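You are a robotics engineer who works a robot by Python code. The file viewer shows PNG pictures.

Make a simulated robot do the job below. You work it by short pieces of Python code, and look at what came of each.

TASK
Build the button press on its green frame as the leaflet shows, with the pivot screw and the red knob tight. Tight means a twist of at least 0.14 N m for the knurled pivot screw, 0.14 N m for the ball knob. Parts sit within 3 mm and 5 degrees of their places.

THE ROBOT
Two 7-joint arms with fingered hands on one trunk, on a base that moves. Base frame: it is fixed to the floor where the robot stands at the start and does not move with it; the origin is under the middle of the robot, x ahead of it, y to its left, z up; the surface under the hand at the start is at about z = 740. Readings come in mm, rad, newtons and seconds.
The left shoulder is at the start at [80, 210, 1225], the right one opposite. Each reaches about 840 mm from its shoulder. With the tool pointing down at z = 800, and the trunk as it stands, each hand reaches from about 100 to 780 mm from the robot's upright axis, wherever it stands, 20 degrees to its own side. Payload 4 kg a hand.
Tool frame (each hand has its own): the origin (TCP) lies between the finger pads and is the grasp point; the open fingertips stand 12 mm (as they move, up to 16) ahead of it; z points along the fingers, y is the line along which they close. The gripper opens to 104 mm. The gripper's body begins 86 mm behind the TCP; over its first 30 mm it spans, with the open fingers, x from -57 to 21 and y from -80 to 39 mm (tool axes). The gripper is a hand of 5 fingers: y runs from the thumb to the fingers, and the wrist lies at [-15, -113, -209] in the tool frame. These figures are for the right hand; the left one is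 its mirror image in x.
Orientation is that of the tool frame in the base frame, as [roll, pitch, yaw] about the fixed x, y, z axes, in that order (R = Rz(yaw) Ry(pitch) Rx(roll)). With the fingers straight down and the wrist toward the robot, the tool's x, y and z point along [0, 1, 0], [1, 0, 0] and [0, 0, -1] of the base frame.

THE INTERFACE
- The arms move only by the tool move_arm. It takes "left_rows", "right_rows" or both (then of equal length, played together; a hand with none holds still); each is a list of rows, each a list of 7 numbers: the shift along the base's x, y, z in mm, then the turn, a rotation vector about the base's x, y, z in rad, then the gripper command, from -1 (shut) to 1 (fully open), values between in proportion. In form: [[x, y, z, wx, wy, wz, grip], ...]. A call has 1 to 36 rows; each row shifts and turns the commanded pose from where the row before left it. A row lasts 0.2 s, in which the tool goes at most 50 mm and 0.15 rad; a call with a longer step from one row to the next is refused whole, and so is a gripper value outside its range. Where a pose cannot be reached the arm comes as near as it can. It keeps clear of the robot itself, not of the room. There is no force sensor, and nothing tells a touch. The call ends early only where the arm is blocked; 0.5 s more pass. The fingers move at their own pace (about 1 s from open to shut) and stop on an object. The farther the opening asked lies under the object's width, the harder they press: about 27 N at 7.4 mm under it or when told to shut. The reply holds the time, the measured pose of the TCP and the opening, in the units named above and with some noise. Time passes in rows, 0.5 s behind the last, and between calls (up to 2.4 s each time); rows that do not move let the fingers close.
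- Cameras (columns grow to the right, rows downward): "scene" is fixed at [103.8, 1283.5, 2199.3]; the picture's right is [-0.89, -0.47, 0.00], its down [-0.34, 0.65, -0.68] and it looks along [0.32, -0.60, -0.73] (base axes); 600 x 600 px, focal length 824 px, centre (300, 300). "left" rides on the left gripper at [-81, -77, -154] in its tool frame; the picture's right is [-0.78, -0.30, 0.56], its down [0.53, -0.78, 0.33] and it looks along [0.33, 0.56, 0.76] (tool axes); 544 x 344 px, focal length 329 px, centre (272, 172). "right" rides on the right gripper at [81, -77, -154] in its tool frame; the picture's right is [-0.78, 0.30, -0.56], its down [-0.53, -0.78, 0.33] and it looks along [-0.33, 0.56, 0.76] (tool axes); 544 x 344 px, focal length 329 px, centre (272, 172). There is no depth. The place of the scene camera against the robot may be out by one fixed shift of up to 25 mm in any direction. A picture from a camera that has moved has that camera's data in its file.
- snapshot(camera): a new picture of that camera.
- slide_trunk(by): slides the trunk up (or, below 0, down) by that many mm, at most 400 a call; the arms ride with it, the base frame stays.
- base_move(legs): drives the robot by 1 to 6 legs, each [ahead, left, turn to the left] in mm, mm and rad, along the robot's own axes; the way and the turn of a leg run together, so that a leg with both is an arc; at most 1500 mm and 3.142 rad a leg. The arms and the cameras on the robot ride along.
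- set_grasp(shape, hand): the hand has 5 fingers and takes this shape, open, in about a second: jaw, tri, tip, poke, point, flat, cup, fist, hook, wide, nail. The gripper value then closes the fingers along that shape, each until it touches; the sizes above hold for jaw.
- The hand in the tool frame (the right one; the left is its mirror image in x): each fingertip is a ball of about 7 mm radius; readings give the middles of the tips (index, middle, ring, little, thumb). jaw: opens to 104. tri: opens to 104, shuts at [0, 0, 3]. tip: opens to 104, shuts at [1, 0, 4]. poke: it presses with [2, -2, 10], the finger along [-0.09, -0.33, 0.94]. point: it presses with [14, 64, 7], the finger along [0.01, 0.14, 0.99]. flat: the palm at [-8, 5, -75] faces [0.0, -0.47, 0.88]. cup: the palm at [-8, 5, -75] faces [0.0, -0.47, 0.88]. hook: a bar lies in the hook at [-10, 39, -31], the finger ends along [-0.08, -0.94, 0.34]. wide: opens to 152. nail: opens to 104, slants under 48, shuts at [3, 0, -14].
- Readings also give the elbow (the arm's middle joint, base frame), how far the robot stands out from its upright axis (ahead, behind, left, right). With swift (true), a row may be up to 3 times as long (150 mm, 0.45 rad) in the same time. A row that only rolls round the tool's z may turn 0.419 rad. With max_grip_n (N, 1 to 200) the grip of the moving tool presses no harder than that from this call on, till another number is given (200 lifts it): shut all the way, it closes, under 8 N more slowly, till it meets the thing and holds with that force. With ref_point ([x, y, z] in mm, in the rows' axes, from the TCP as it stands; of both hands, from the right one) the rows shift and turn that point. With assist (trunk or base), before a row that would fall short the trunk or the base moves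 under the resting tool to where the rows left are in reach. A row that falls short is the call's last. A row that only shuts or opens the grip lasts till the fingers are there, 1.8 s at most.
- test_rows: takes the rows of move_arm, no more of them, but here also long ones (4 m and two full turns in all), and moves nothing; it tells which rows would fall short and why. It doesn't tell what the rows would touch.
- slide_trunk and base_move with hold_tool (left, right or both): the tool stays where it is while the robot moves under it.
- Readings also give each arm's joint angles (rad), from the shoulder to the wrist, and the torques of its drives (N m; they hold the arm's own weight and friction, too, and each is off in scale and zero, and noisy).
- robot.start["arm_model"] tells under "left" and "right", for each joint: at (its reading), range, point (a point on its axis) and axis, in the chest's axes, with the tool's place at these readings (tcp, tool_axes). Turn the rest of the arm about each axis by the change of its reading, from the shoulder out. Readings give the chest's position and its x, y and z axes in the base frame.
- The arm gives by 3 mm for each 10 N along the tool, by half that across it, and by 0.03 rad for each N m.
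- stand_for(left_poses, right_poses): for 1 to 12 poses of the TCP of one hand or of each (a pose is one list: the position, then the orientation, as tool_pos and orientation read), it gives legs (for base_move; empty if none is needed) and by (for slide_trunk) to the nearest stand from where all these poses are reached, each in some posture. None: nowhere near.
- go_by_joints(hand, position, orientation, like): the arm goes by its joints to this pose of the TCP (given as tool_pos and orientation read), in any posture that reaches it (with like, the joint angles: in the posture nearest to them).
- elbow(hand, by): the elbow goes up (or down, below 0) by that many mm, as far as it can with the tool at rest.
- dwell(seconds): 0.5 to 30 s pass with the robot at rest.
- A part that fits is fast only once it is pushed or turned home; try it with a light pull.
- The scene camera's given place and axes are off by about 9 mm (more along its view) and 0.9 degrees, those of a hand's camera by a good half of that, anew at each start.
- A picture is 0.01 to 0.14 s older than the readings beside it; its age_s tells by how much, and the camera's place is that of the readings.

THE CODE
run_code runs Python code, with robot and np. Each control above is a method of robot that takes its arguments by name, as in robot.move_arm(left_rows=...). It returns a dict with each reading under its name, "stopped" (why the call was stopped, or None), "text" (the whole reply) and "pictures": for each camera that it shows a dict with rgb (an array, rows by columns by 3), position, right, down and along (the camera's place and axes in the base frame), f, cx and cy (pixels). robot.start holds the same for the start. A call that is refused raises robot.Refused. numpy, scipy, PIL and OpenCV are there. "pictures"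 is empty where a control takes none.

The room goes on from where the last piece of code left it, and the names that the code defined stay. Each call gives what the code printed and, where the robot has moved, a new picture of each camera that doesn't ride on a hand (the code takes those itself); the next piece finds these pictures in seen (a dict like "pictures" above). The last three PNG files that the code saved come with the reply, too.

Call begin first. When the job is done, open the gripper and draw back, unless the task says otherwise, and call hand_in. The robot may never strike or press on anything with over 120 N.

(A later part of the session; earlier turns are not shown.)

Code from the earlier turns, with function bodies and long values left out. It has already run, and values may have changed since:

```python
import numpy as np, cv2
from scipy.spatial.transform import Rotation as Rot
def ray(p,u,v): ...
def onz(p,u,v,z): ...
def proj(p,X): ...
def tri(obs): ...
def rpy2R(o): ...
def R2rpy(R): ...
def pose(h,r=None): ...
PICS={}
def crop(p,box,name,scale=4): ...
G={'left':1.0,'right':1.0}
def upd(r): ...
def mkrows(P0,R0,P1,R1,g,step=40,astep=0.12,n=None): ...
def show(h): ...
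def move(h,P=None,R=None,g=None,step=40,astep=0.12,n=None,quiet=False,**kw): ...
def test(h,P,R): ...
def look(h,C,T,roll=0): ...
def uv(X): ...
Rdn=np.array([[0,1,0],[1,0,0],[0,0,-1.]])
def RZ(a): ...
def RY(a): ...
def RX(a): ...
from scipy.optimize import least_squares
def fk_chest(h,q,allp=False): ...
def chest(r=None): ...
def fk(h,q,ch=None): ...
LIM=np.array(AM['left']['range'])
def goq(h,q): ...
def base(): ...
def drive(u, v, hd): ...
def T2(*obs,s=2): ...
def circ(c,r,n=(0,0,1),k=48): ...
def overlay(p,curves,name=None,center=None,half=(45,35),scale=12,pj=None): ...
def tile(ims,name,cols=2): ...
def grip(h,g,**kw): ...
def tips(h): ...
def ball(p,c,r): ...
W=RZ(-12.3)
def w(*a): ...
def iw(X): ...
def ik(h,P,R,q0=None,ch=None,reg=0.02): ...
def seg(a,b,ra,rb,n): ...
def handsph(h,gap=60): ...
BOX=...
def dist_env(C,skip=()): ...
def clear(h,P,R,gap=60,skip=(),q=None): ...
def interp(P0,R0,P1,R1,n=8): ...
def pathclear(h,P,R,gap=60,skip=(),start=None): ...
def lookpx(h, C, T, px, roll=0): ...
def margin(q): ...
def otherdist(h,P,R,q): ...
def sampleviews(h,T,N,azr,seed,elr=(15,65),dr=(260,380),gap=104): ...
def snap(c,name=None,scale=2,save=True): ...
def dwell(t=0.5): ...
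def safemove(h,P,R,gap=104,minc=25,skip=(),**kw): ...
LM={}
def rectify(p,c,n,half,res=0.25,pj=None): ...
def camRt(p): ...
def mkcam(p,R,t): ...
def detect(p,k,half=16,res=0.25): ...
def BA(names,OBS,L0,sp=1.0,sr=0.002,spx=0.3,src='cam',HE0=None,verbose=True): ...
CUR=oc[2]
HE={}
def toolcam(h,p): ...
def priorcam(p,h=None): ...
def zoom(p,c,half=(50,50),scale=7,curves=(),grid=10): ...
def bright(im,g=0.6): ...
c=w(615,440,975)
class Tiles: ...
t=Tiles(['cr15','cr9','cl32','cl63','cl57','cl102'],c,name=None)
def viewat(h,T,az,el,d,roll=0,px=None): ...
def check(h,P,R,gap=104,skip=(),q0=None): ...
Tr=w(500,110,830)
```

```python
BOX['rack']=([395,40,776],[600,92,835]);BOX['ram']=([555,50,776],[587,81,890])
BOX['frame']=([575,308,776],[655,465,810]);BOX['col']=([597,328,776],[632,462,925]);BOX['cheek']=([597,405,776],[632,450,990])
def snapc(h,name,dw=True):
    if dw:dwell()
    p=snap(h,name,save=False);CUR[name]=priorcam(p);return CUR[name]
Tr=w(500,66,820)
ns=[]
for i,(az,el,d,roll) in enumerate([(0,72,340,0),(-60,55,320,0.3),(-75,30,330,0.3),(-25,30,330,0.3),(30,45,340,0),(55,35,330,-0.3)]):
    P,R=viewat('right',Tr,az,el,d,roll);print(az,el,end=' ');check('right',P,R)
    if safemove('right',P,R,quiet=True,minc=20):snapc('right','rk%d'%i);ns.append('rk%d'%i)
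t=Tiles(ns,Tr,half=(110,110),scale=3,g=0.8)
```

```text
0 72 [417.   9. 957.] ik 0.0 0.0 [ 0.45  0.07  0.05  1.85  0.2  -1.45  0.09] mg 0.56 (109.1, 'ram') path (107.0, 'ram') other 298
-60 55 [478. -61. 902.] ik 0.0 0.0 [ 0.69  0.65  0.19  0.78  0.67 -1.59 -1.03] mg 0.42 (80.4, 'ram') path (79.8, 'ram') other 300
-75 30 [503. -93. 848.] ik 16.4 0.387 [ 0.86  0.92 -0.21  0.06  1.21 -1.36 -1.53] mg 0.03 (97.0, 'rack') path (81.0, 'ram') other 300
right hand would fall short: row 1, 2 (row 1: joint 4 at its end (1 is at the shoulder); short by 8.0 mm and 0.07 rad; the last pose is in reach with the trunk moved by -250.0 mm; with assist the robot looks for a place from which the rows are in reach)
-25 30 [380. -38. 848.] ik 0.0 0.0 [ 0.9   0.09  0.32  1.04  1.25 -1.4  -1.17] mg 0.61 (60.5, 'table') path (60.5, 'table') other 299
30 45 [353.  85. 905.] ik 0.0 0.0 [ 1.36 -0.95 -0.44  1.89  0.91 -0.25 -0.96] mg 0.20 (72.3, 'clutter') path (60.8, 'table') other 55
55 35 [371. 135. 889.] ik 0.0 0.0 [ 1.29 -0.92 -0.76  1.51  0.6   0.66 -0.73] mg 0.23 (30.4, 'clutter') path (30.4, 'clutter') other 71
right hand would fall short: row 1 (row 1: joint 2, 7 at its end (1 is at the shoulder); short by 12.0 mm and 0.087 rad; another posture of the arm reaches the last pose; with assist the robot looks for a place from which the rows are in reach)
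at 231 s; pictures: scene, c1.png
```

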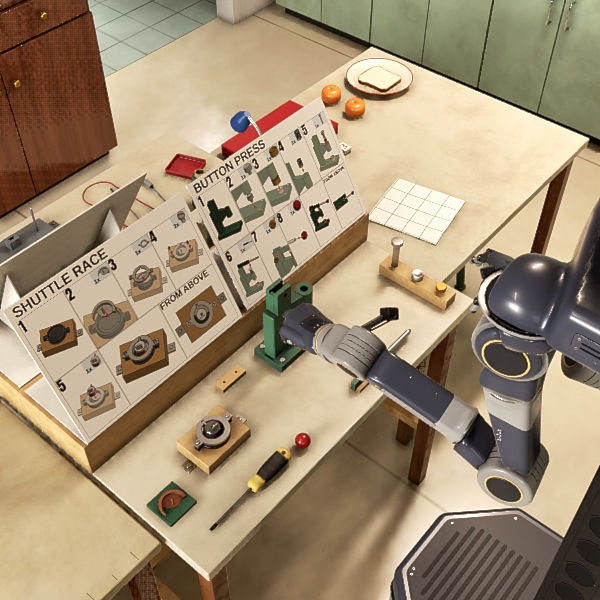

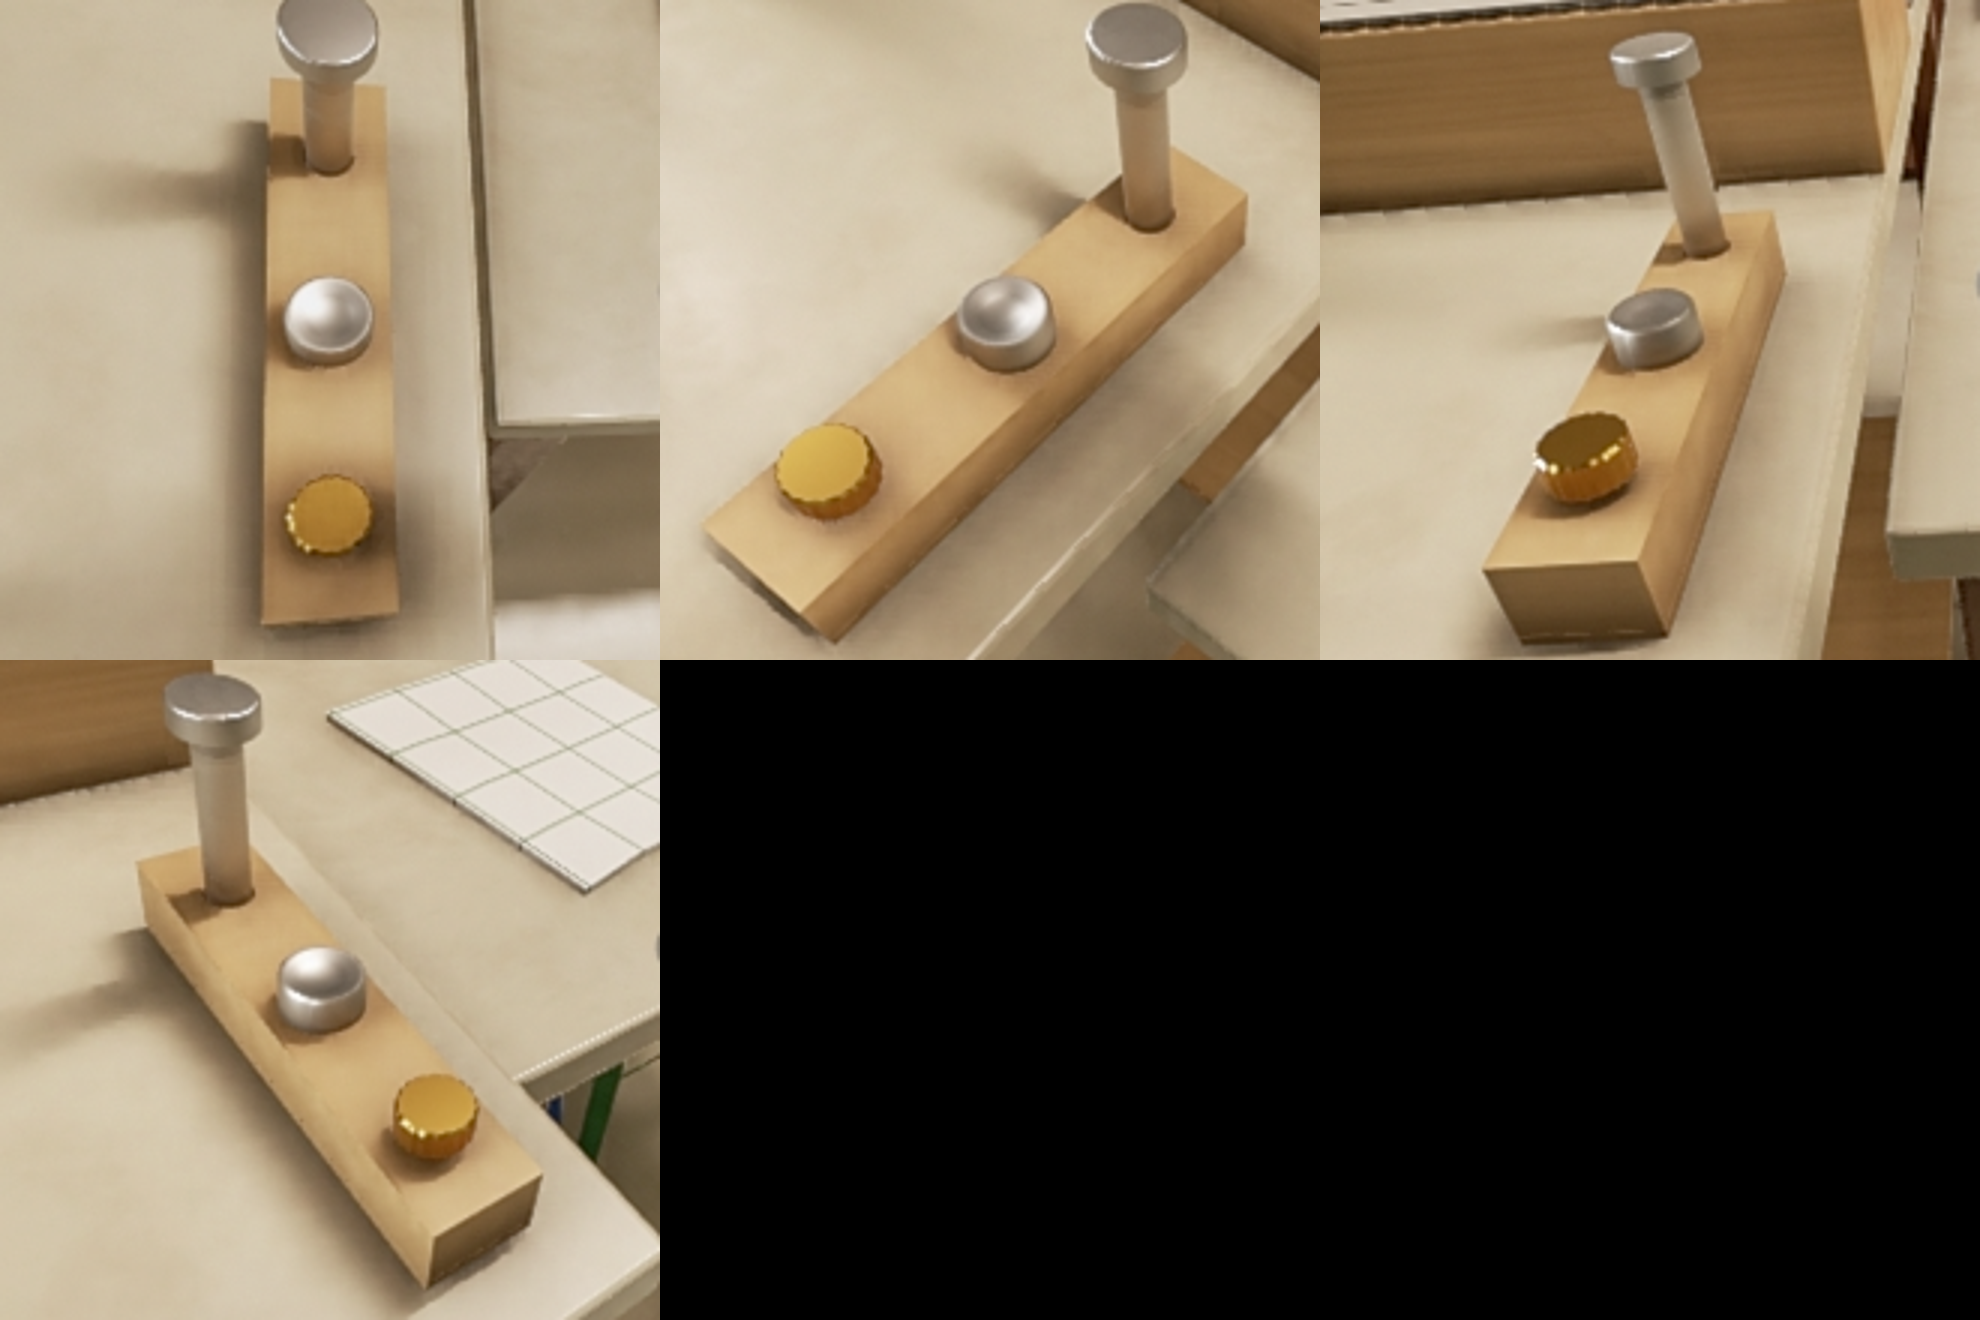

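```python
show('right')
print('ram',t.tri((328,28),(1137,35),(1654,49),(213,698)))
print('die',t.tri((328,313),(1003,311),(1651,312),(321,974)))
print('screw',t.tri((329,512),(826,463),(1584,441),(435,1103)))
print('rack FL',t.tri((262,624),(701,527),(1483,570),(436,1238)))
print('rack FR',t.tri((399,612),(803,615),(1638,562),(543,1175)))
print('rack BR',t.tri((386,87),(1248,194),(1773,212)))
print('rack FR bottom',t.tri((837,643),(1668,635),(530,1226)))
def cyl(c,r,h,n=(0,0,1)):
    n=np.array(n,float);n/=np.linalg.norm(n);return [circ(c,r,n),circ(np.array(c)-n*h,r,n)]
```

```text
right pos [363.2, 7.8, 903.1] ori [2.869, -0.434, 0.48] gap 103.6 q [1.309, -0.932, -0.438, 1.894, 0.845, -0.229, -0.859] t 230.6
ram (array([569.84 ,  66.324, 888.106]), np.float64(1.3))
die (array([505.568,  66.659, 823.877]), np.float64(0.4))
screw (array([441.085,  66.247, 824.461]), np.float64(0.7))
rack FL (array([410.258,  85.672, 809.679]), np.float64(1.2))
rack FR (array([410.595,  46.013, 808.988]), np.float64(1.3))
rack BR (array([599.628,  46.447, 810.26 ]), np.float64(0.6))
rack FR bottom (array([411.253,  46.231, 780.477]), np.float64(0.8))
at 231 s; pictures: none, as the robot has not moved
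```

```python
die0=w(505.5,66.4,823.6);ram0=w(569.8,66.3,888);scr0=w(441,66.3,824.4)
t=Tiles(ns,die0-[0,0,6],half=(25,25),scale=9,cols=4,curves=cyl(die0,14,14),name='c1',g=0.8)
t=Tiles(ns,scr0-[0,0,6],half=(25,25),scale=9,cols=4,curves=cyl(scr0,12,12),name='c2',g=0.8)
t=Tiles(ns,ram0-[0,0,38],half=(35,60),scale=6,cols=4,curves=cyl(ram0,13,10)+cyl(ram0-[0,0,10],7.5,69),name='c3',g=0.8)
```

```text
at 231 s; pictures: c1.png, c2.png, c3.png
```

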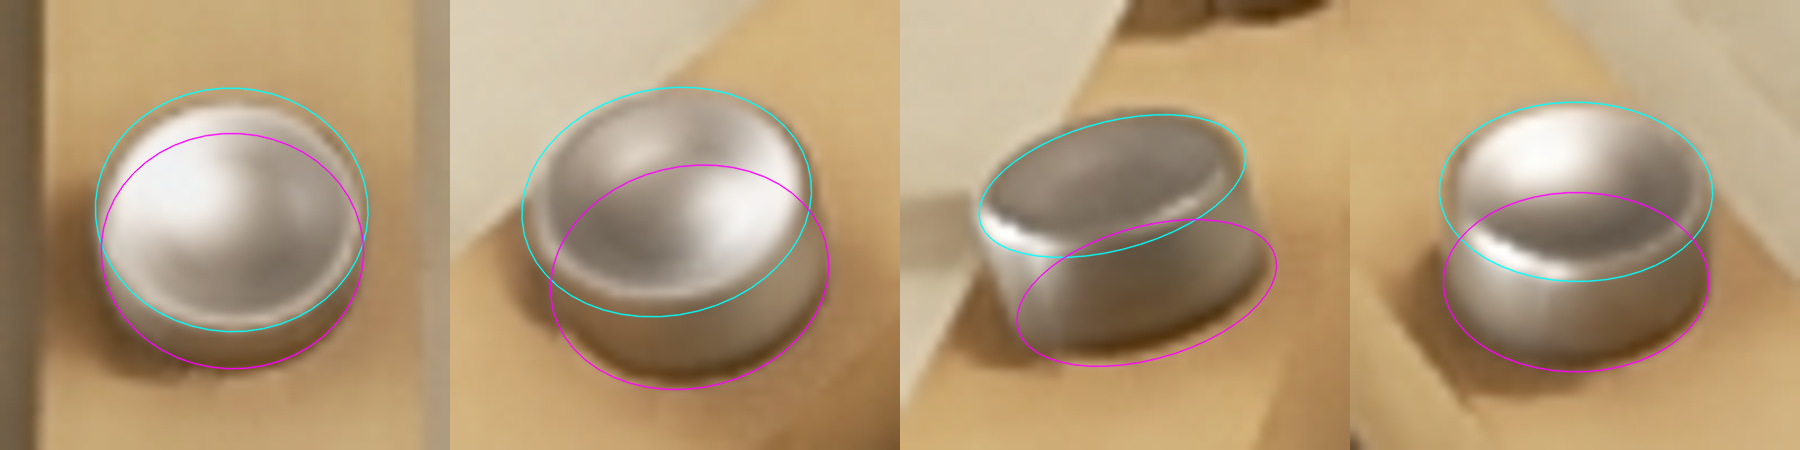

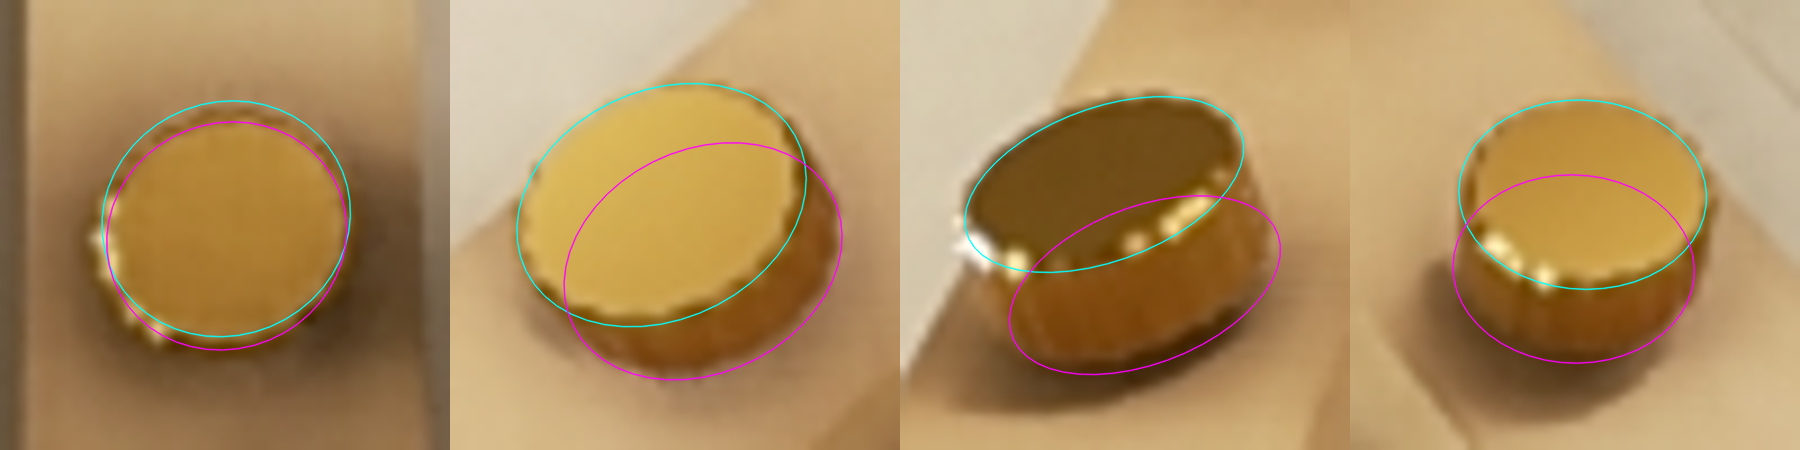

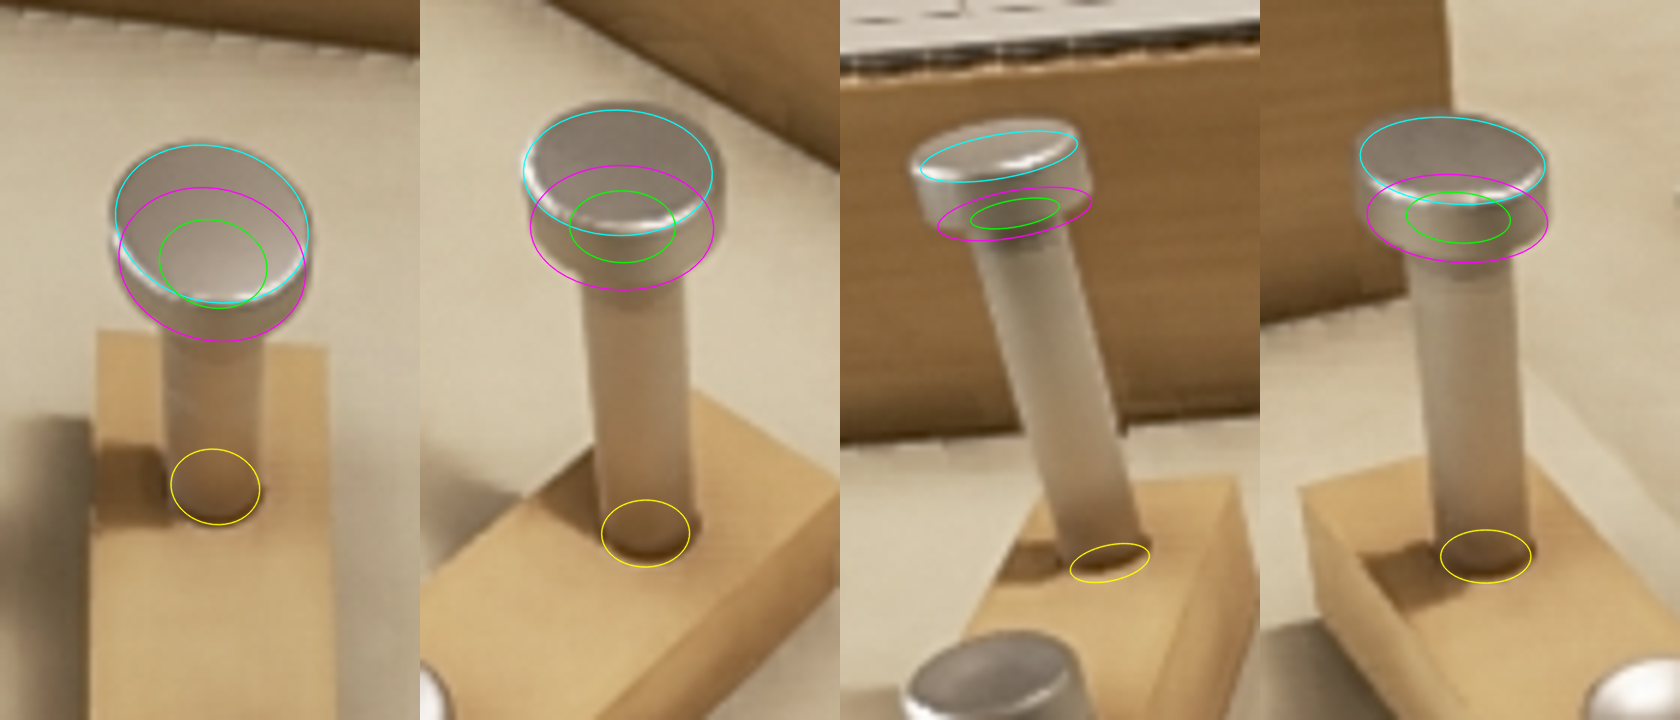

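```python
P,R=viewat('right',Tr,0,72,340,0);safemove('right',P,R,minc=20)
t=Tiles(['cr24'],w(450,330,800),half=(140,70),scale=5,cols=1,g=0.8)
print(iw(onz(CUR['cr24'],38,286,802)),iw(onz(CUR['cr24'],150,306,802)),iw(tri([(CUR['cr9'],93,301),(CUR['cr11'],232,221),(CUR['cl32'],453,317)])[0]))
safemove('left',w(440,600,1050),W@RY(-10)@Rdn,gap=40,minc=20)
Tl=w(450,320,795)
for az,el,d,roll in [(0,75,330,0),(-60,50,320,0.3),(-45,25,330,0.3),(-15,25,300,0.3),(-10,45,300,0.3),(20,45,320,0)]:
    P,R=viewat('right',Tl,az,el,d,roll);print(az,el,end=' ');check('right',P,R)
```

```text
right pos [408.0, -79.0, 957.8] ori [-2.962, -0.234, 0.843] gap 103.7 q [1.749, 0.3, -1.452, 1.864, 0.374, -1.372, 0.37] t 232.7
  err [-0.848  1.31   0.364] [-0.     0.001 -0.002]
[428.883 402.954 802.   ] [430.916 295.919 802.   ] [509.183 347.01  804.007]
left pos [556.3, 493.4, 1047.6] ori [2.965, -0.004, 1.358] gap 29.8 q [0.255, 0.021, 0.089, 2.14, 0.251, -1.374, -0.291] t 233.8
  err [-1.418  0.906 -2.4  ] [ 0.003 -0.003  0.002]
0 75 [376. 263. 927.] ik 0.0 0.0 [ 1.41  0.16 -2.05  1.89 -0.17 -1.47  1.22] mg 0.45 (77.3, 'clutter') path (77.3, 'clutter') other 166
-60 50 [424. 187. 866.] ik 0.0 0.0 [ 1.66  0.12 -1.48  1.4   1.   -1.13 -0.63] mg 0.20 (27.4, 'clutter') path (27.4, 'clutter') other 300
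-45 25 [372. 179. 810.] ik 0.0 0.0 [ 1.84 -0.25 -0.75  1.02  1.11 -1.46 -1.46] mg 0.03 (-8.6, 'clutter') path (-8.6, 'clutter') other 212
-15 25 [338. 245. 797.] ik 18.1 0.564 [ 1.84  0.53 -2.54  1.23  2.83 -0.31 -1.54] mg 0.03 (-21.2, 'clutter') path (-21.2, 'clutter') other 254
-10 45 [340. 256. 840.] ik 7.2 0.155 [ 0.62  0.71 -2.54  1.63 -0.38 -1.49  2.85] mg 0.03 (8.3, 'clutter') path (8.3, 'clutter') other 202
20 45 [315. 308. 865.] ik 0.0 0.0 [ 1.01  0.17 -2.48  1.49 -0.83 -1.68  2.44] mg 0.08 (45.4, 'clutter') path (45.4, 'clutter') other 93
at 234 s; pictures: scene, c1.png
```

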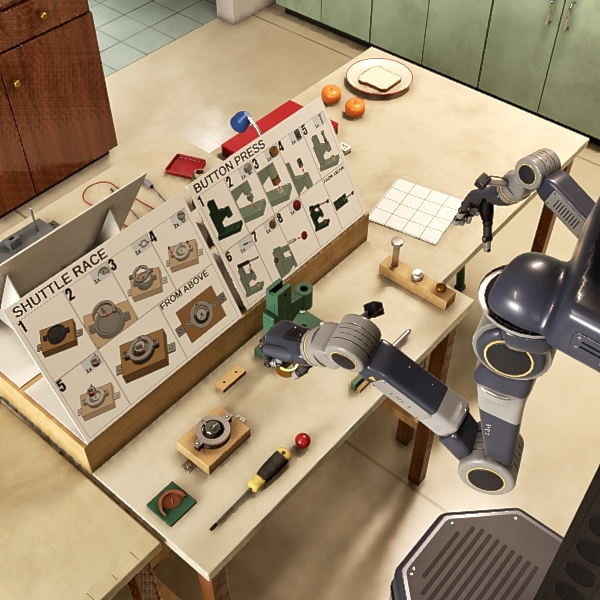

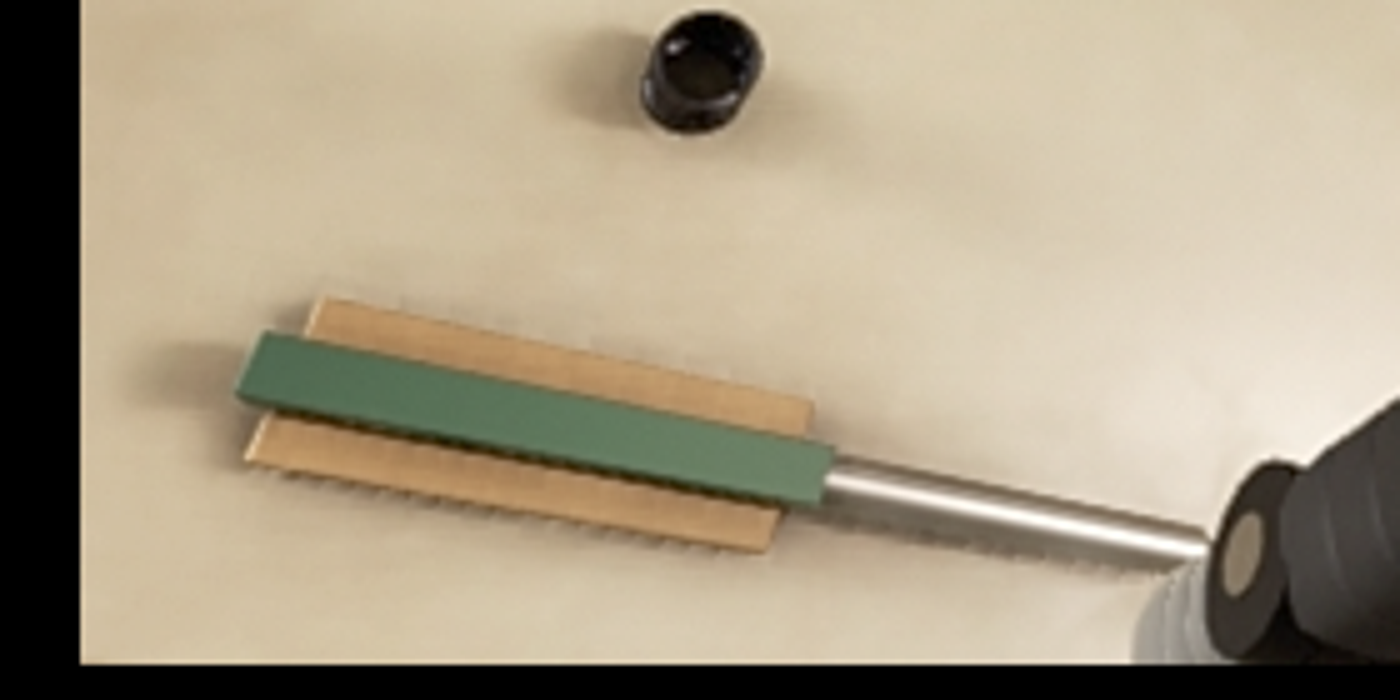

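```python
QN=np.array([0.15,0.2,0,1.6,0,-1.1,0])
def ikn(h,P,R,ch=None,seeds=None):
    best=None
    for s0 in (seeds or [QN,[0.2,0.2,0,1.4,1,-1.1,-1],[-0.2,0.1,-0.2,1.6,-1,-1.1,1.2]]):
        def f(q):
            P1,R1,_=fk(h,q,ch)
            return np.r_[(P1-P)/100,Rot.from_matrix(R1@R.T).as_rotvec(),0.004*(q-QN)*[1,0.3,1,0.1,0.3,0.3,0.2]]
        s=least_squares(f,np.array(s0,float),bounds=(LIM[:,0]+0.03,LIM[:,1]-0.03),max_nfev=80)
        if best is None or s.cost<best[0]:
            r=f(s.x);best=(s.cost,s.x,np.linalg.norm(r[:3])*100,np.linalg.norm(r[3:6]))
    return best[1:]
def goj(h,P,R,q=None):
    if q is None:q=ikn(h,P,R)[0]
    r=upd(robot.go_by_joints(hand=h,position=list(map(float,P)),orientation=list(map(float,R2rpy(R))),like=list(map(float,q))));show(h);return r
P,R=pose('right');move('right',P+[0,0,110],R)
goj('right',w(440,40,1090),W@RY(-10)@Rdn)
upd(robot.slide_trunk(by=-80));show('left');show('right');print(chest()[0])
BOX['clutter']=([410,190,776],[450,410,803]);BOX['spring']=([495,333,776],[523,361,815]);BOX['left']=([380,530,776],[660,900,830])
ZT=779.5
for yaw in [-20,-35,-50]:
    R=W@RZ(yaw)@Rdn;check('left',w(550,205,ZT+19),R,gap=60,skip=('table',))
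```

```text
right pos [407.2, -76.4, 1069.2] ori [-2.964, -0.234, 0.843] gap 103.7 q [1.429, 0.602, -1.152, 2.051, 0.599, -1.681, 0.634] t 234.9
  err [-2.6  3.9  1.2] [0. 0. 0.]
right pos [437.4, -55.2, 1088.9] ori [2.964, -0.001, 1.354] gap 103.7 q [0.328, 0.171, 0.101, 2.169, 0.297, -1.567, -0.312] t 237.6
left pos [557.2, 493.9, 968.3] ori [2.965, -0.004, 1.358] gap 29.8 q [0.278, 0.016, 0.063, 2.136, 0.25, -1.365, -0.291] t 239.1
right pos [436.8, -55.6, 1010.0] ori [2.967, -0.001, 1.357] gap 103.7 q [0.295, 0.169, 0.136, 2.168, 0.293, -1.567, -0.318] t 239.1
[  68.1  322.5 1273.1]
[550. 205. 798.] ik 0.0 0.0 [-0.56  0.66 -0.19  0.8  -0.16 -0.85  0.47] mg 0.76 (44.2, 'clutter') path (22.5, 'spring') other 102
[550. 205. 798.] ik 0.0 0.0 [-0.5   0.66 -0.18  0.8   0.09 -0.8   0.02] mg 0.76 (50.2, 'clutter') path (17.9, 'spring') other 128
[550. 205. 798.] ik 0.0 0.0 [-0.46  0.7  -0.15  0.73  0.36 -0.82 -0.43] mg 0.70 (59.0, 'clutter') path (14.9, 'spring') other 154
at 239 s; pictures: scene
```

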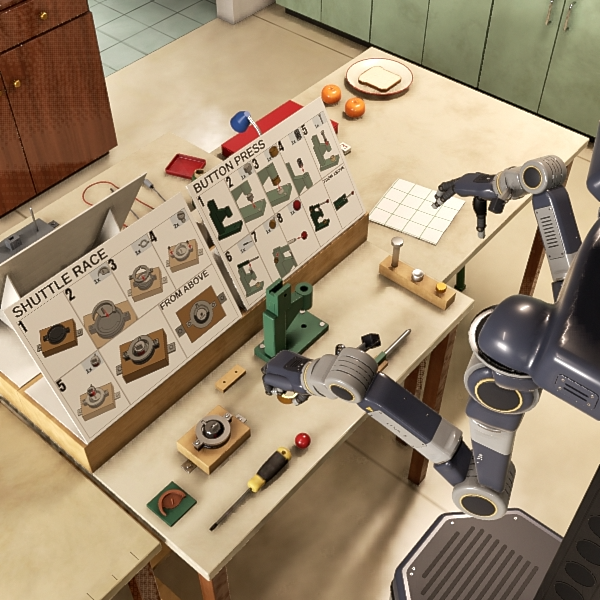

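```python
Rl=W@RZ(-25)@Rdn
safemove('left',w(440,380,940),W@Rdn,gap=40,minc=20)
safemove('left',w(540,205,880),Rl,gap=40,minc=20)
p=snapc('left','a');print(tips('left'))
pt=toolcam('left',p)
overlay(pt,cyl([0,-1,-5],18.5,22,(0,0,-1))+[circ([0,-1,-5],14.5)],'c1',half=(60,60),scale=8);
```

```text
left pos [512.2, 276.2, 944.1] ori [3.139, -0.004, 1.355] gap 29.4 q [-0.216, 0.229, -0.354, 1.915, -0.26, -1.571, 0.504] t 240.8
  err [ 1.348 -1.344  4.1  ] [ 0.003 -0.003 -0.001]
left pos [570.8, 86.1, 876.2] ori [-3.138, 0.004, 0.921] gap 29.5 q [-0.414, 0.66, -0.412, 1.1, 0.021, -1.108, 0.387] t 242.4
  err [-0.476  0.842 -3.8  ] [-0.001  0.005  0.001]
[[ -8.4  22.4   5.3]
 [  9.   20.1   4.1]
 [ 25.2  -3.9 -64.4]
 [ 37.3  -5.8 -71.3]
 [ -0.5 -23.7   3.3]]
at 243 s; pictures: scene, c1.png
```

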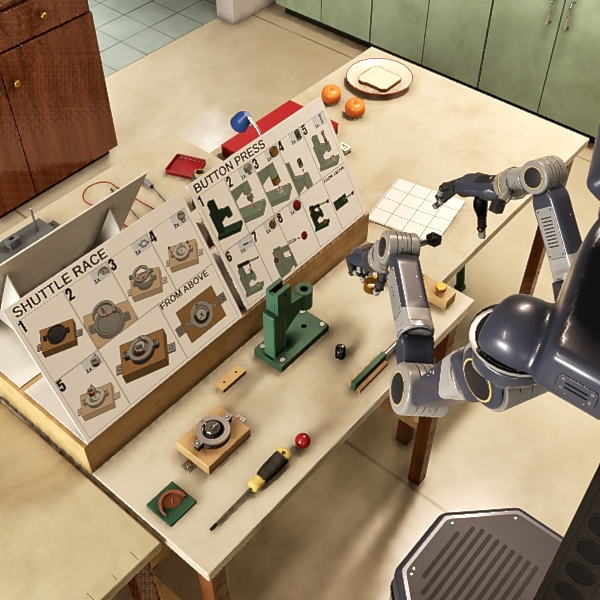

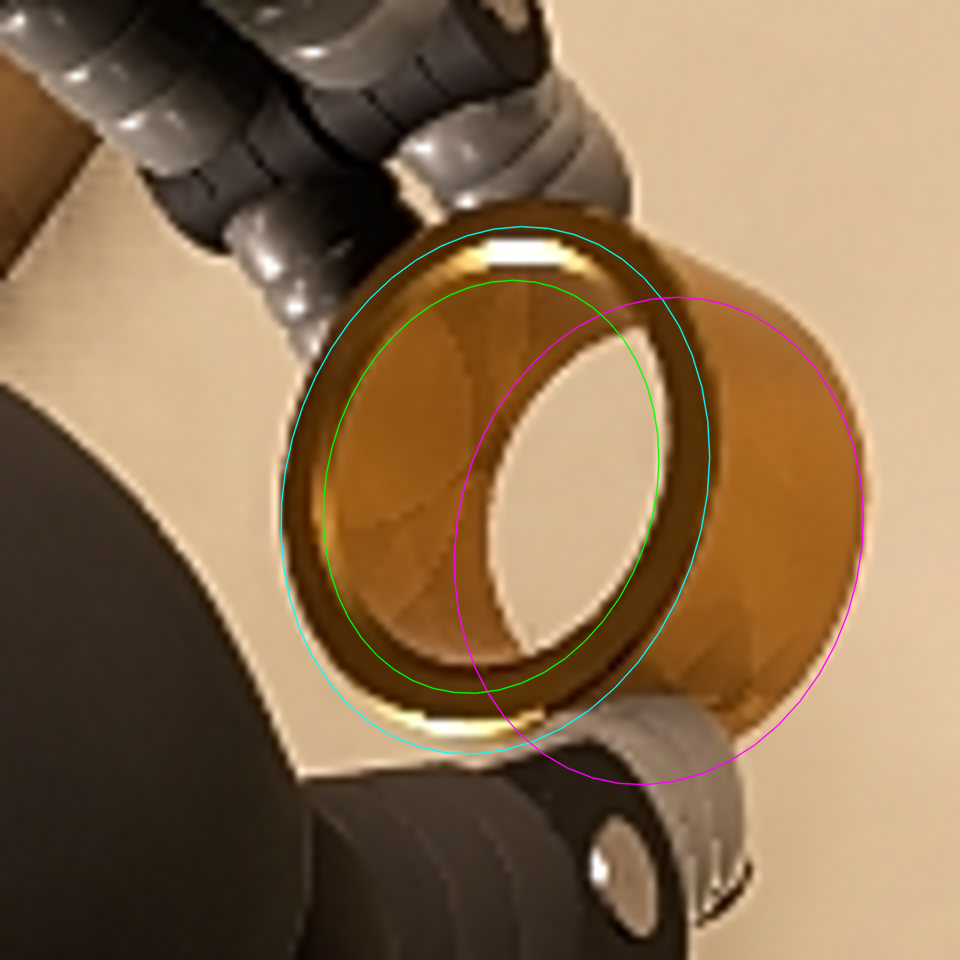

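```python
def besttool(p):
    R,t=camRt(p);h=p['hand'];Rt=R@HE[h][0].T;return t-Rt@HE[h][1],Rt
CMD={h:pose(h) for h in G}
CMD['left']=besttool(CUR['a'])
def mv(h,P=None,R=None,g=None,step=40,astep=0.12,n=None,quiet=False,learn=0.0,hold=0,**kw):
    P0,R0=CMD[h]
    P=P0 if P is None else np.array(P,float);R=R0 if R is None else R
    if g is not None:G[h]=g
    rows=mkrows(P0,R0,P,R,G[h],step,astep,n)+[[0,0,0,0,0,0,G[h]]]*hold
    ok=True
    for i in range(0,len(rows),36):
        r=upd(robot.move_arm(**{h+'_rows':rows[i:i+36]},**kw))
        if r.get('stopped'):ok=False;break
    P1,R1=pose(h)
    e=P1-P;er=Rot.from_matrix(R1@R.T).as_rotvec()
    if ok:CMD[h]=(P+learn*e,Rot.from_rotvec(learn*er).as_matrix()@R)
    else:CMD[h]=(P1,R1)
    if not quiet:print(h,iw(P1).round(1),'err',iw(e).round(1),(iw(er)*1000).round(0),'gap',r[h+'_finger_gap'],'q',np.round(r[h+'_joint angles'],2))
    return ok
def rel(h,d=(0,0,0),rot=None,about=None,**kw):
    P,R=CMD[h];P=P.copy()
    if rot is not None:
        Q=Rot.from_rotvec(w(rot)).as_matrix();R=Q@R
        if about is not None:P=about+Q@(P-about)
    return mv(h,P+w(d),R,**kw)
def smv(h,P,R,gap=104,minc=20,skip=(),learn=0.25,**kw):
    c=pathclear(h,P,R,gap,skip)
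    if c[0]<minc:print('path too close',c);return False
    t=test(h,P,R)
    if not t.startswith('every'):print(t.split('\n')[0]);return False
    return mv(h,P,R,learn=learn,**kw)
mv('left',w(545,205,820),Rl,step=20,hold=1,learn=0.3)
mv('left',w(545,205,799),Rl,step=8,hold=1)
mv('left',w(545,205,794.5),Rl,step=2,hold=1)
p=snapc('left','a');print(iw(besttool(p)[0]))
pt=toolcam('left',p)
overlay(pt,cyl([0,-1,-5],18.5,22,(0,0,-1))+[circ([0,-1,-5],14.5)],'c1',half=(60,60),scale=8);
```

```text
left [543.  201.7 821.4] err [-2.  -3.3  1.4] [ 1.  5. -6.] gap 29.5 q [-0.44  0.65 -0.42  0.93  0.01 -0.93  0.4 ]
left [541.8 205.2 799.6] err [-3.2  0.2  0.6] [ 1.  5. -6.] gap 29.5 q [-0.44  0.64 -0.41  0.87  0.   -0.86  0.41]
left [543.6 203.8 795.7] err [-1.4 -1.2  1.2] [-2.  3. -4.] gap 29.6 q [-0.44  0.65 -0.41  0.84  0.   -0.84  0.42]
[543.902 204.253 795.497]
at 247 s; pictures: scene, c1.png
```

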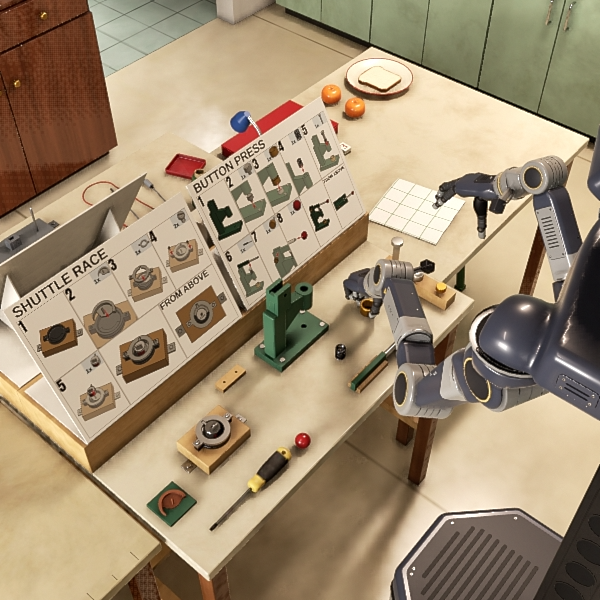

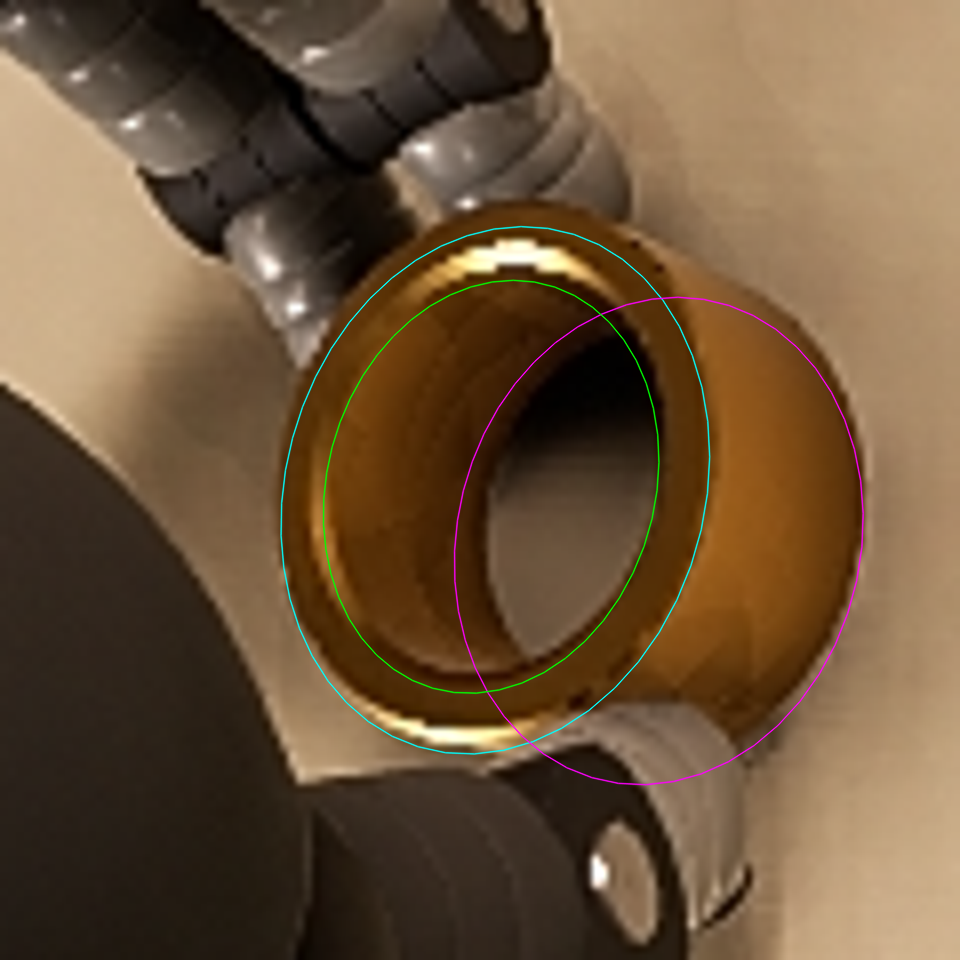

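```python
grip('left',0.3)
rel('left',(0,0,60),step=15,learn=0.3)
snapc('left','k0')
smv('left',w(480,300,930),W@RZ(-10)@Rdn,gap=70)
snapc('left','k1')
Tl=w(440,330,795)
for az,el,d,roll in [(0,80,300,0),(60,50,320,-0.3),(45,25,330,-0.3),(15,28,300,-0.3),(10,45,300,-0.3),(-20,45,320,0),(40,35,300,-0.3),(25,35,330,0.5)]:
    P,R=viewat('left',Tl,az,el,d,roll);print(az,el,end=' ');check('left',P,R,gap=70)
tile([PICS[n]['rgb'] for n in ['k0','k1']],'c1',2)
```

```text
left [544.4 204.5 851.5] err [-0.6 -0.5 -3. ] [-3.  3. -5.] gap 68.2 q [-0.42  0.66 -0.4   1.01  0.02 -1.02  0.38]
left [478.1 299.4 931.5] err [-1.9 -0.6  1.5] [ 0.  2. -3.] gap 68.2 q [-0.33  0.42 -0.37  1.64 -0.17 -1.47  0.51]
0 80 [378. 393. 906.] ik 0.0 0.0 [-0.25  0.12 -0.25  1.95 -0.18 -1.76  1.01] mg 0.24 (79.5, 'clutter') path (71.9, 'col') other 179
60 50 [414. 471. 865.] ik 0.0 0.0 [ 0.19  0.01  0.14  1.67  0.82 -1.4  -0.49] mg 0.61 (47.9, 'left') path (47.9, 'left') other 300
45 25 [360. 478. 805.] ik 0.0 0.0 [ 0.53 -0.29  0.1   1.41  1.46 -1.23 -1.13] mg 0.78 (-10.1, 'left') path (-10.1, 'left') other 274
15 28 [323. 411. 800.] ik 0.0 0.0 [ 0.02 -0.69 -0.21  1.58  0.06  0.35  0.65] mg 0.47 (22.0, 'table') path (22.0, 'table') other 222
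10 45 [324. 399. 839.] ik 0.0 0.0 [ 0.21 -0.76 -0.42  1.92 -0.74 -0.3   1.3 ] mg 0.39 (52.5, 'table') path (48.0, 'clutter') other 206
-20 45 [298. 345. 865.] ik 0.0 0.0 [-0.61 -0.18 -0.67  1.76 -1.08 -1.68  2.13] mg 0.33 (89.2, 'table') path (82.4, 'clutter') other 86
40 35 [370. 452. 816.] ik 0.0 0.0 [ 0.33 -0.4   0.04  1.64  1.28 -0.89 -0.83] mg 0.75 (-2.8, 'left') path (-2.8, 'left') other 290
25 35 [357. 452. 876.] ik 0.0 0.0 [-0.52 -0.66  0.32  1.98  1.07 -0.33 -0.86] mg 0.49 (73.9, 'table') path (73.9, 'table') other 268
at 252 s; pictures: scene, c1.png
```

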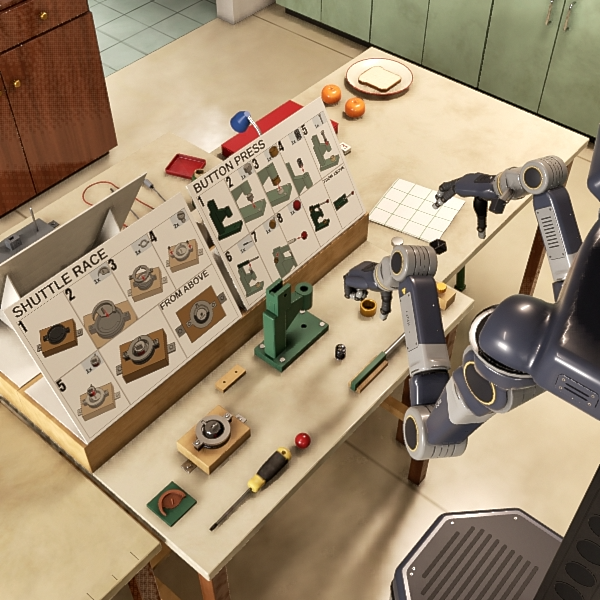

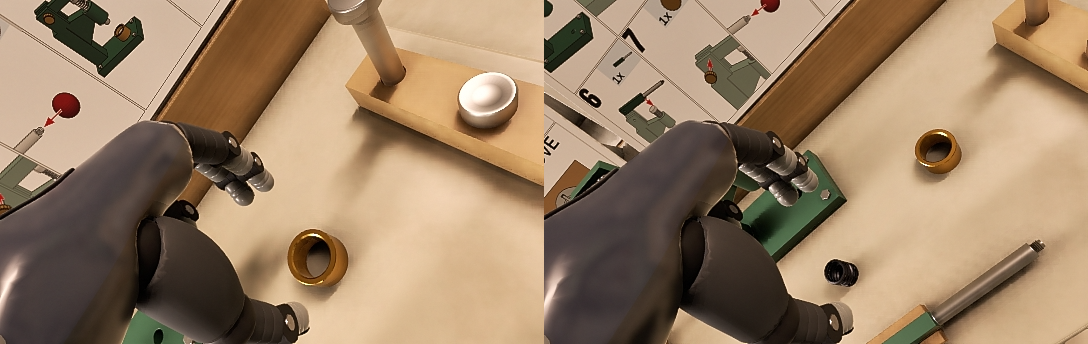

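```python
ns=[]
for i,(az,el,d,roll) in enumerate([(0,80,300,0),(10,45,300,-0.3),(25,30,320,0.3),(60,50,320,-0.3)]):
    P,R=viewat('left',Tl,az,el,d,roll)
    if smv('left',P,R,gap=70,minc=25):snapc('left','lv%d'%i);ns.append('lv%d'%i)
t=Tiles(ns,[(400,172)]*len(ns),half=(144,120),scale=3,cols=2,g=0.8)
```

```text
left [377.5 394.3 907.3] err [-0.6  1.2  1.2] [-2. -2.  0.] gap 68.2 q [-0.28  0.11 -0.22  1.97 -0.19 -1.77  1.01]
left [324.9 397.7 837.9] err [ 1.  -1.4 -0.7] [ 4.  1. -5.] gap 68.2 q [-0.17 -0.66 -0.34  1.93 -0.98 -0.53  1.75]
left [351.7 452.2 844.6] err [ 0.7  0.7 -2.1] [ 2. -0. -0.] gap 68.2 q [-0.48 -0.68  0.25  1.82 -1.11  0.23  1.47]
left [411.2 472.7 864.3] err [-2.8  1.9 -0.5] [-1.  4.  3.] gap 68.2 q [-1.53 -0.63  1.27  1.7   1.25 -0.86 -0.12]
at 264 s; pictures: scene, c1.png
```

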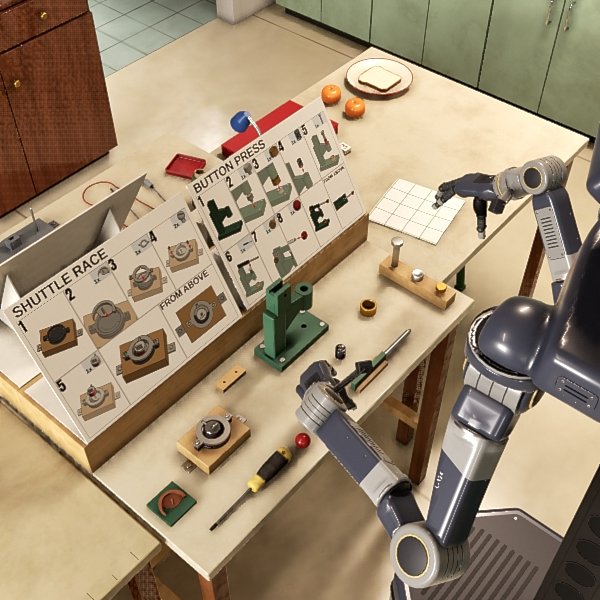

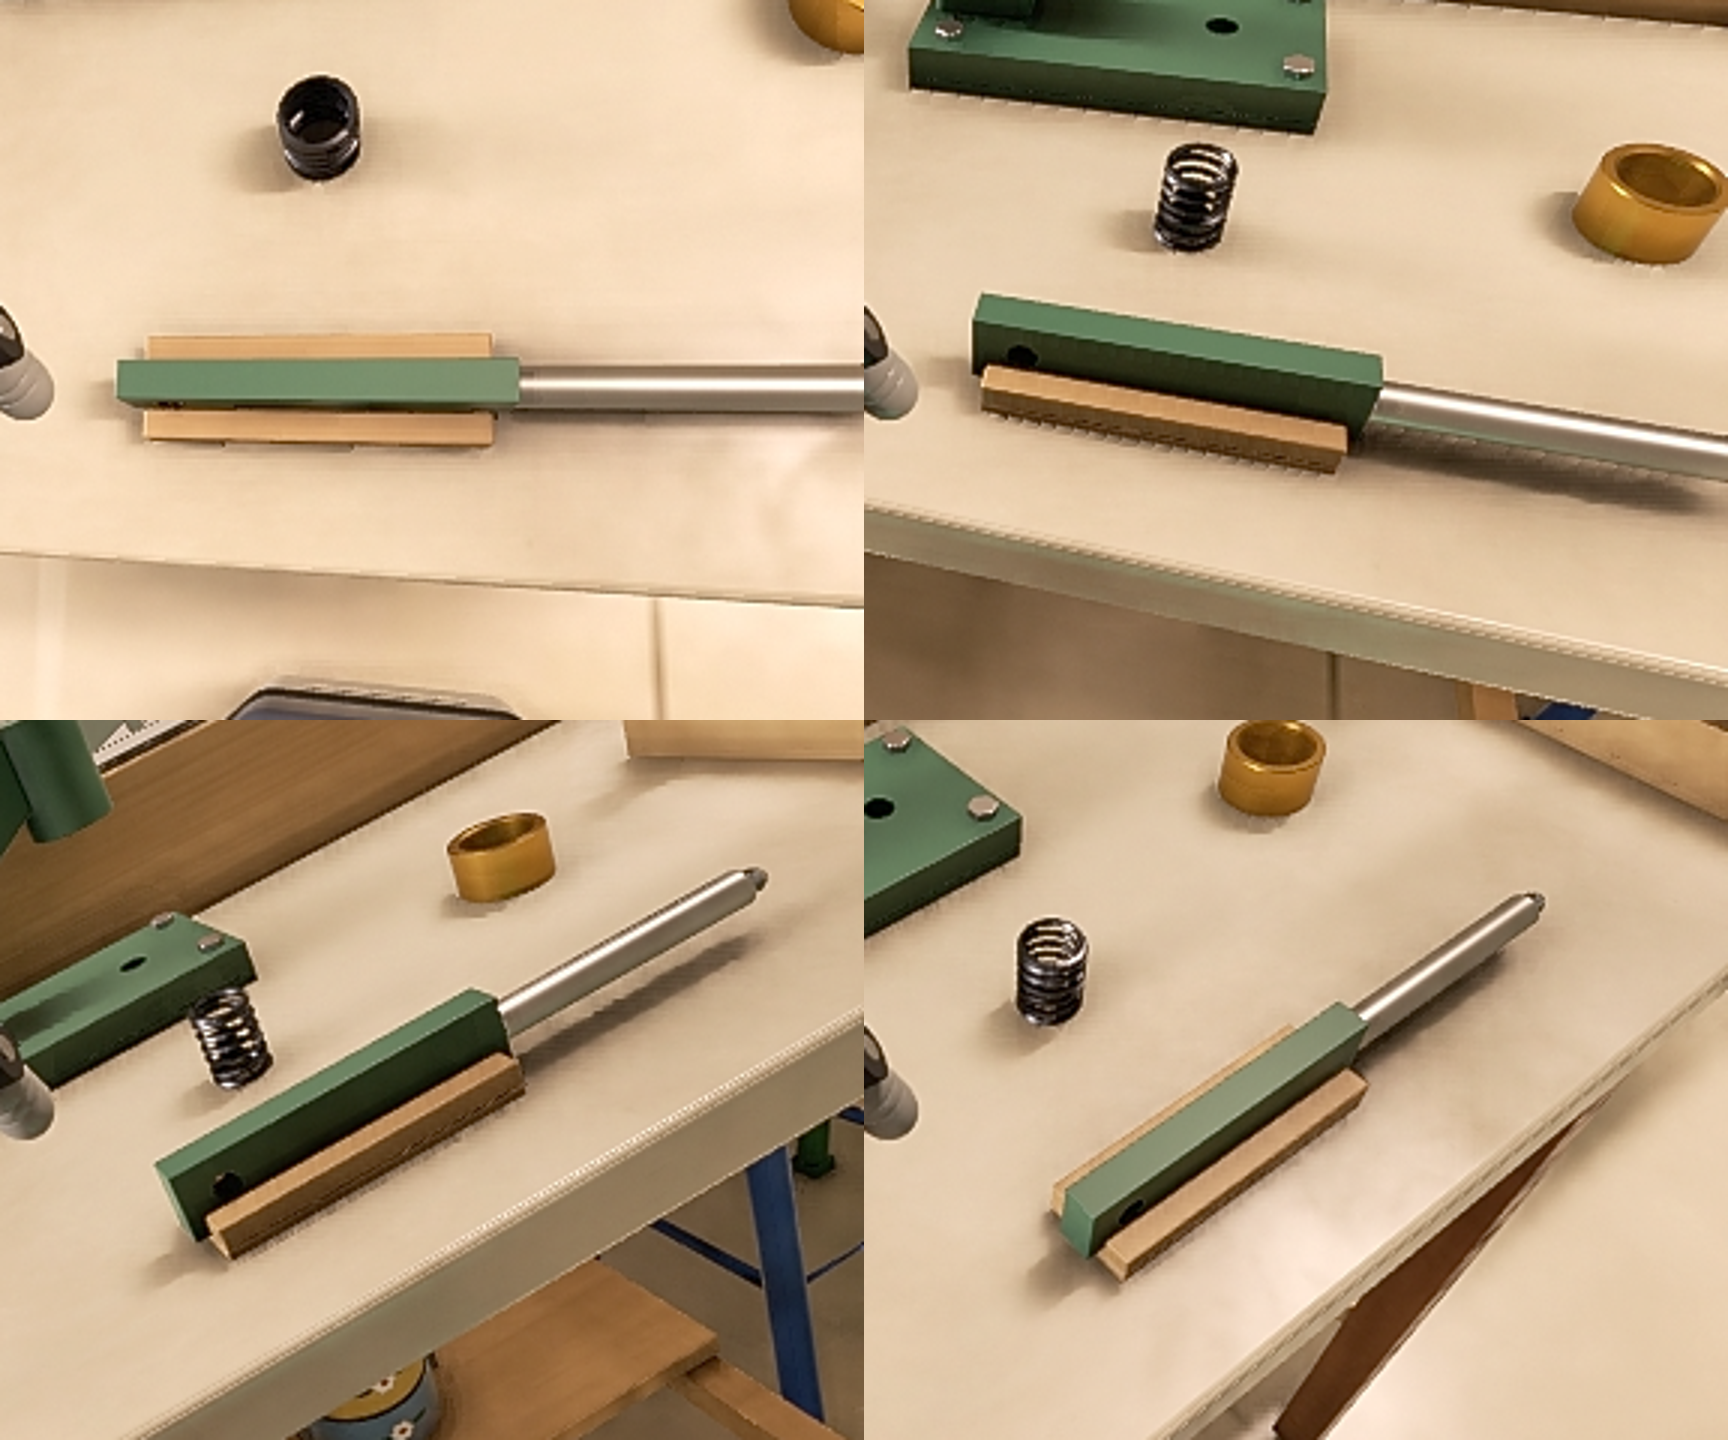

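```python
print('top FL',t.tri((117,402),(973,319),(168,1181),(1093,1217)))
print('top BL',t.tri((118,360),(981,294),(155,1163),(1066,1191)))
print('top FR',t.tri((518,402),(1381,388),(499,1000),(1366,1020)))
print('top BR',t.tri((518,358),(1382,356),(471,988),(1338,1002)))
print('hole',t.tri((171,404),(1022,356),(227,1187),(1131,1213)))
print('cradle top FL',t.tri((144,440),(981,391),(217,1229),(1120,1258)))
print('cradle bot FL',t.tri((982,411),(231,1258),(1124,1280)))
print('tip',t.tri((763,877),(1539,901)),iw(tri([t.px(763,877),t.px(1539,901),(CUR['k1'],497,244)])[0]))
print('spring top',t.tri((318,110),(1202,167),(219,1003),(1053,946)))
print('collar top',t.tri((1666,174),(497,835),(1276,745)))
t2=Tiles(ns,w(509,347,795),half=(28,28),scale=8,cols=4,g=0.6,curves=cyl(w(509.3,346.8,813.5),11.5,34),name='c2')
```

```text
top FL (array([423.721, 407.31 , 807.241]), np.float64(1.3))
top BL (array([435.427, 407.243, 806.755]), np.float64(0.7))
top FR (array([424.844, 297.428, 806.058]), np.float64(1.3))
top BR (array([435.998, 297.441, 806.589]), np.float64(0.7))
hole (array([423.776, 392.829, 795.61 ]), np.float64(0.7))
cradle top FL (array([414.479, 402.388, 790.495]), np.float64(2.2))
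cradle bot FL (array([414.251, 402.086, 780.312]), np.float64(0.5))
tip (array([429.803, 199.052, 794.844]), np.float64(0.2)) [429.525 200.245 795.54 ]
spring top (array([509.338, 349.497, 807.719]), np.float64(1.2))
collar top (array([544.386, 204.038, 800.724]), np.float64(1.1))
at 264 s; pictures: c2.png
```

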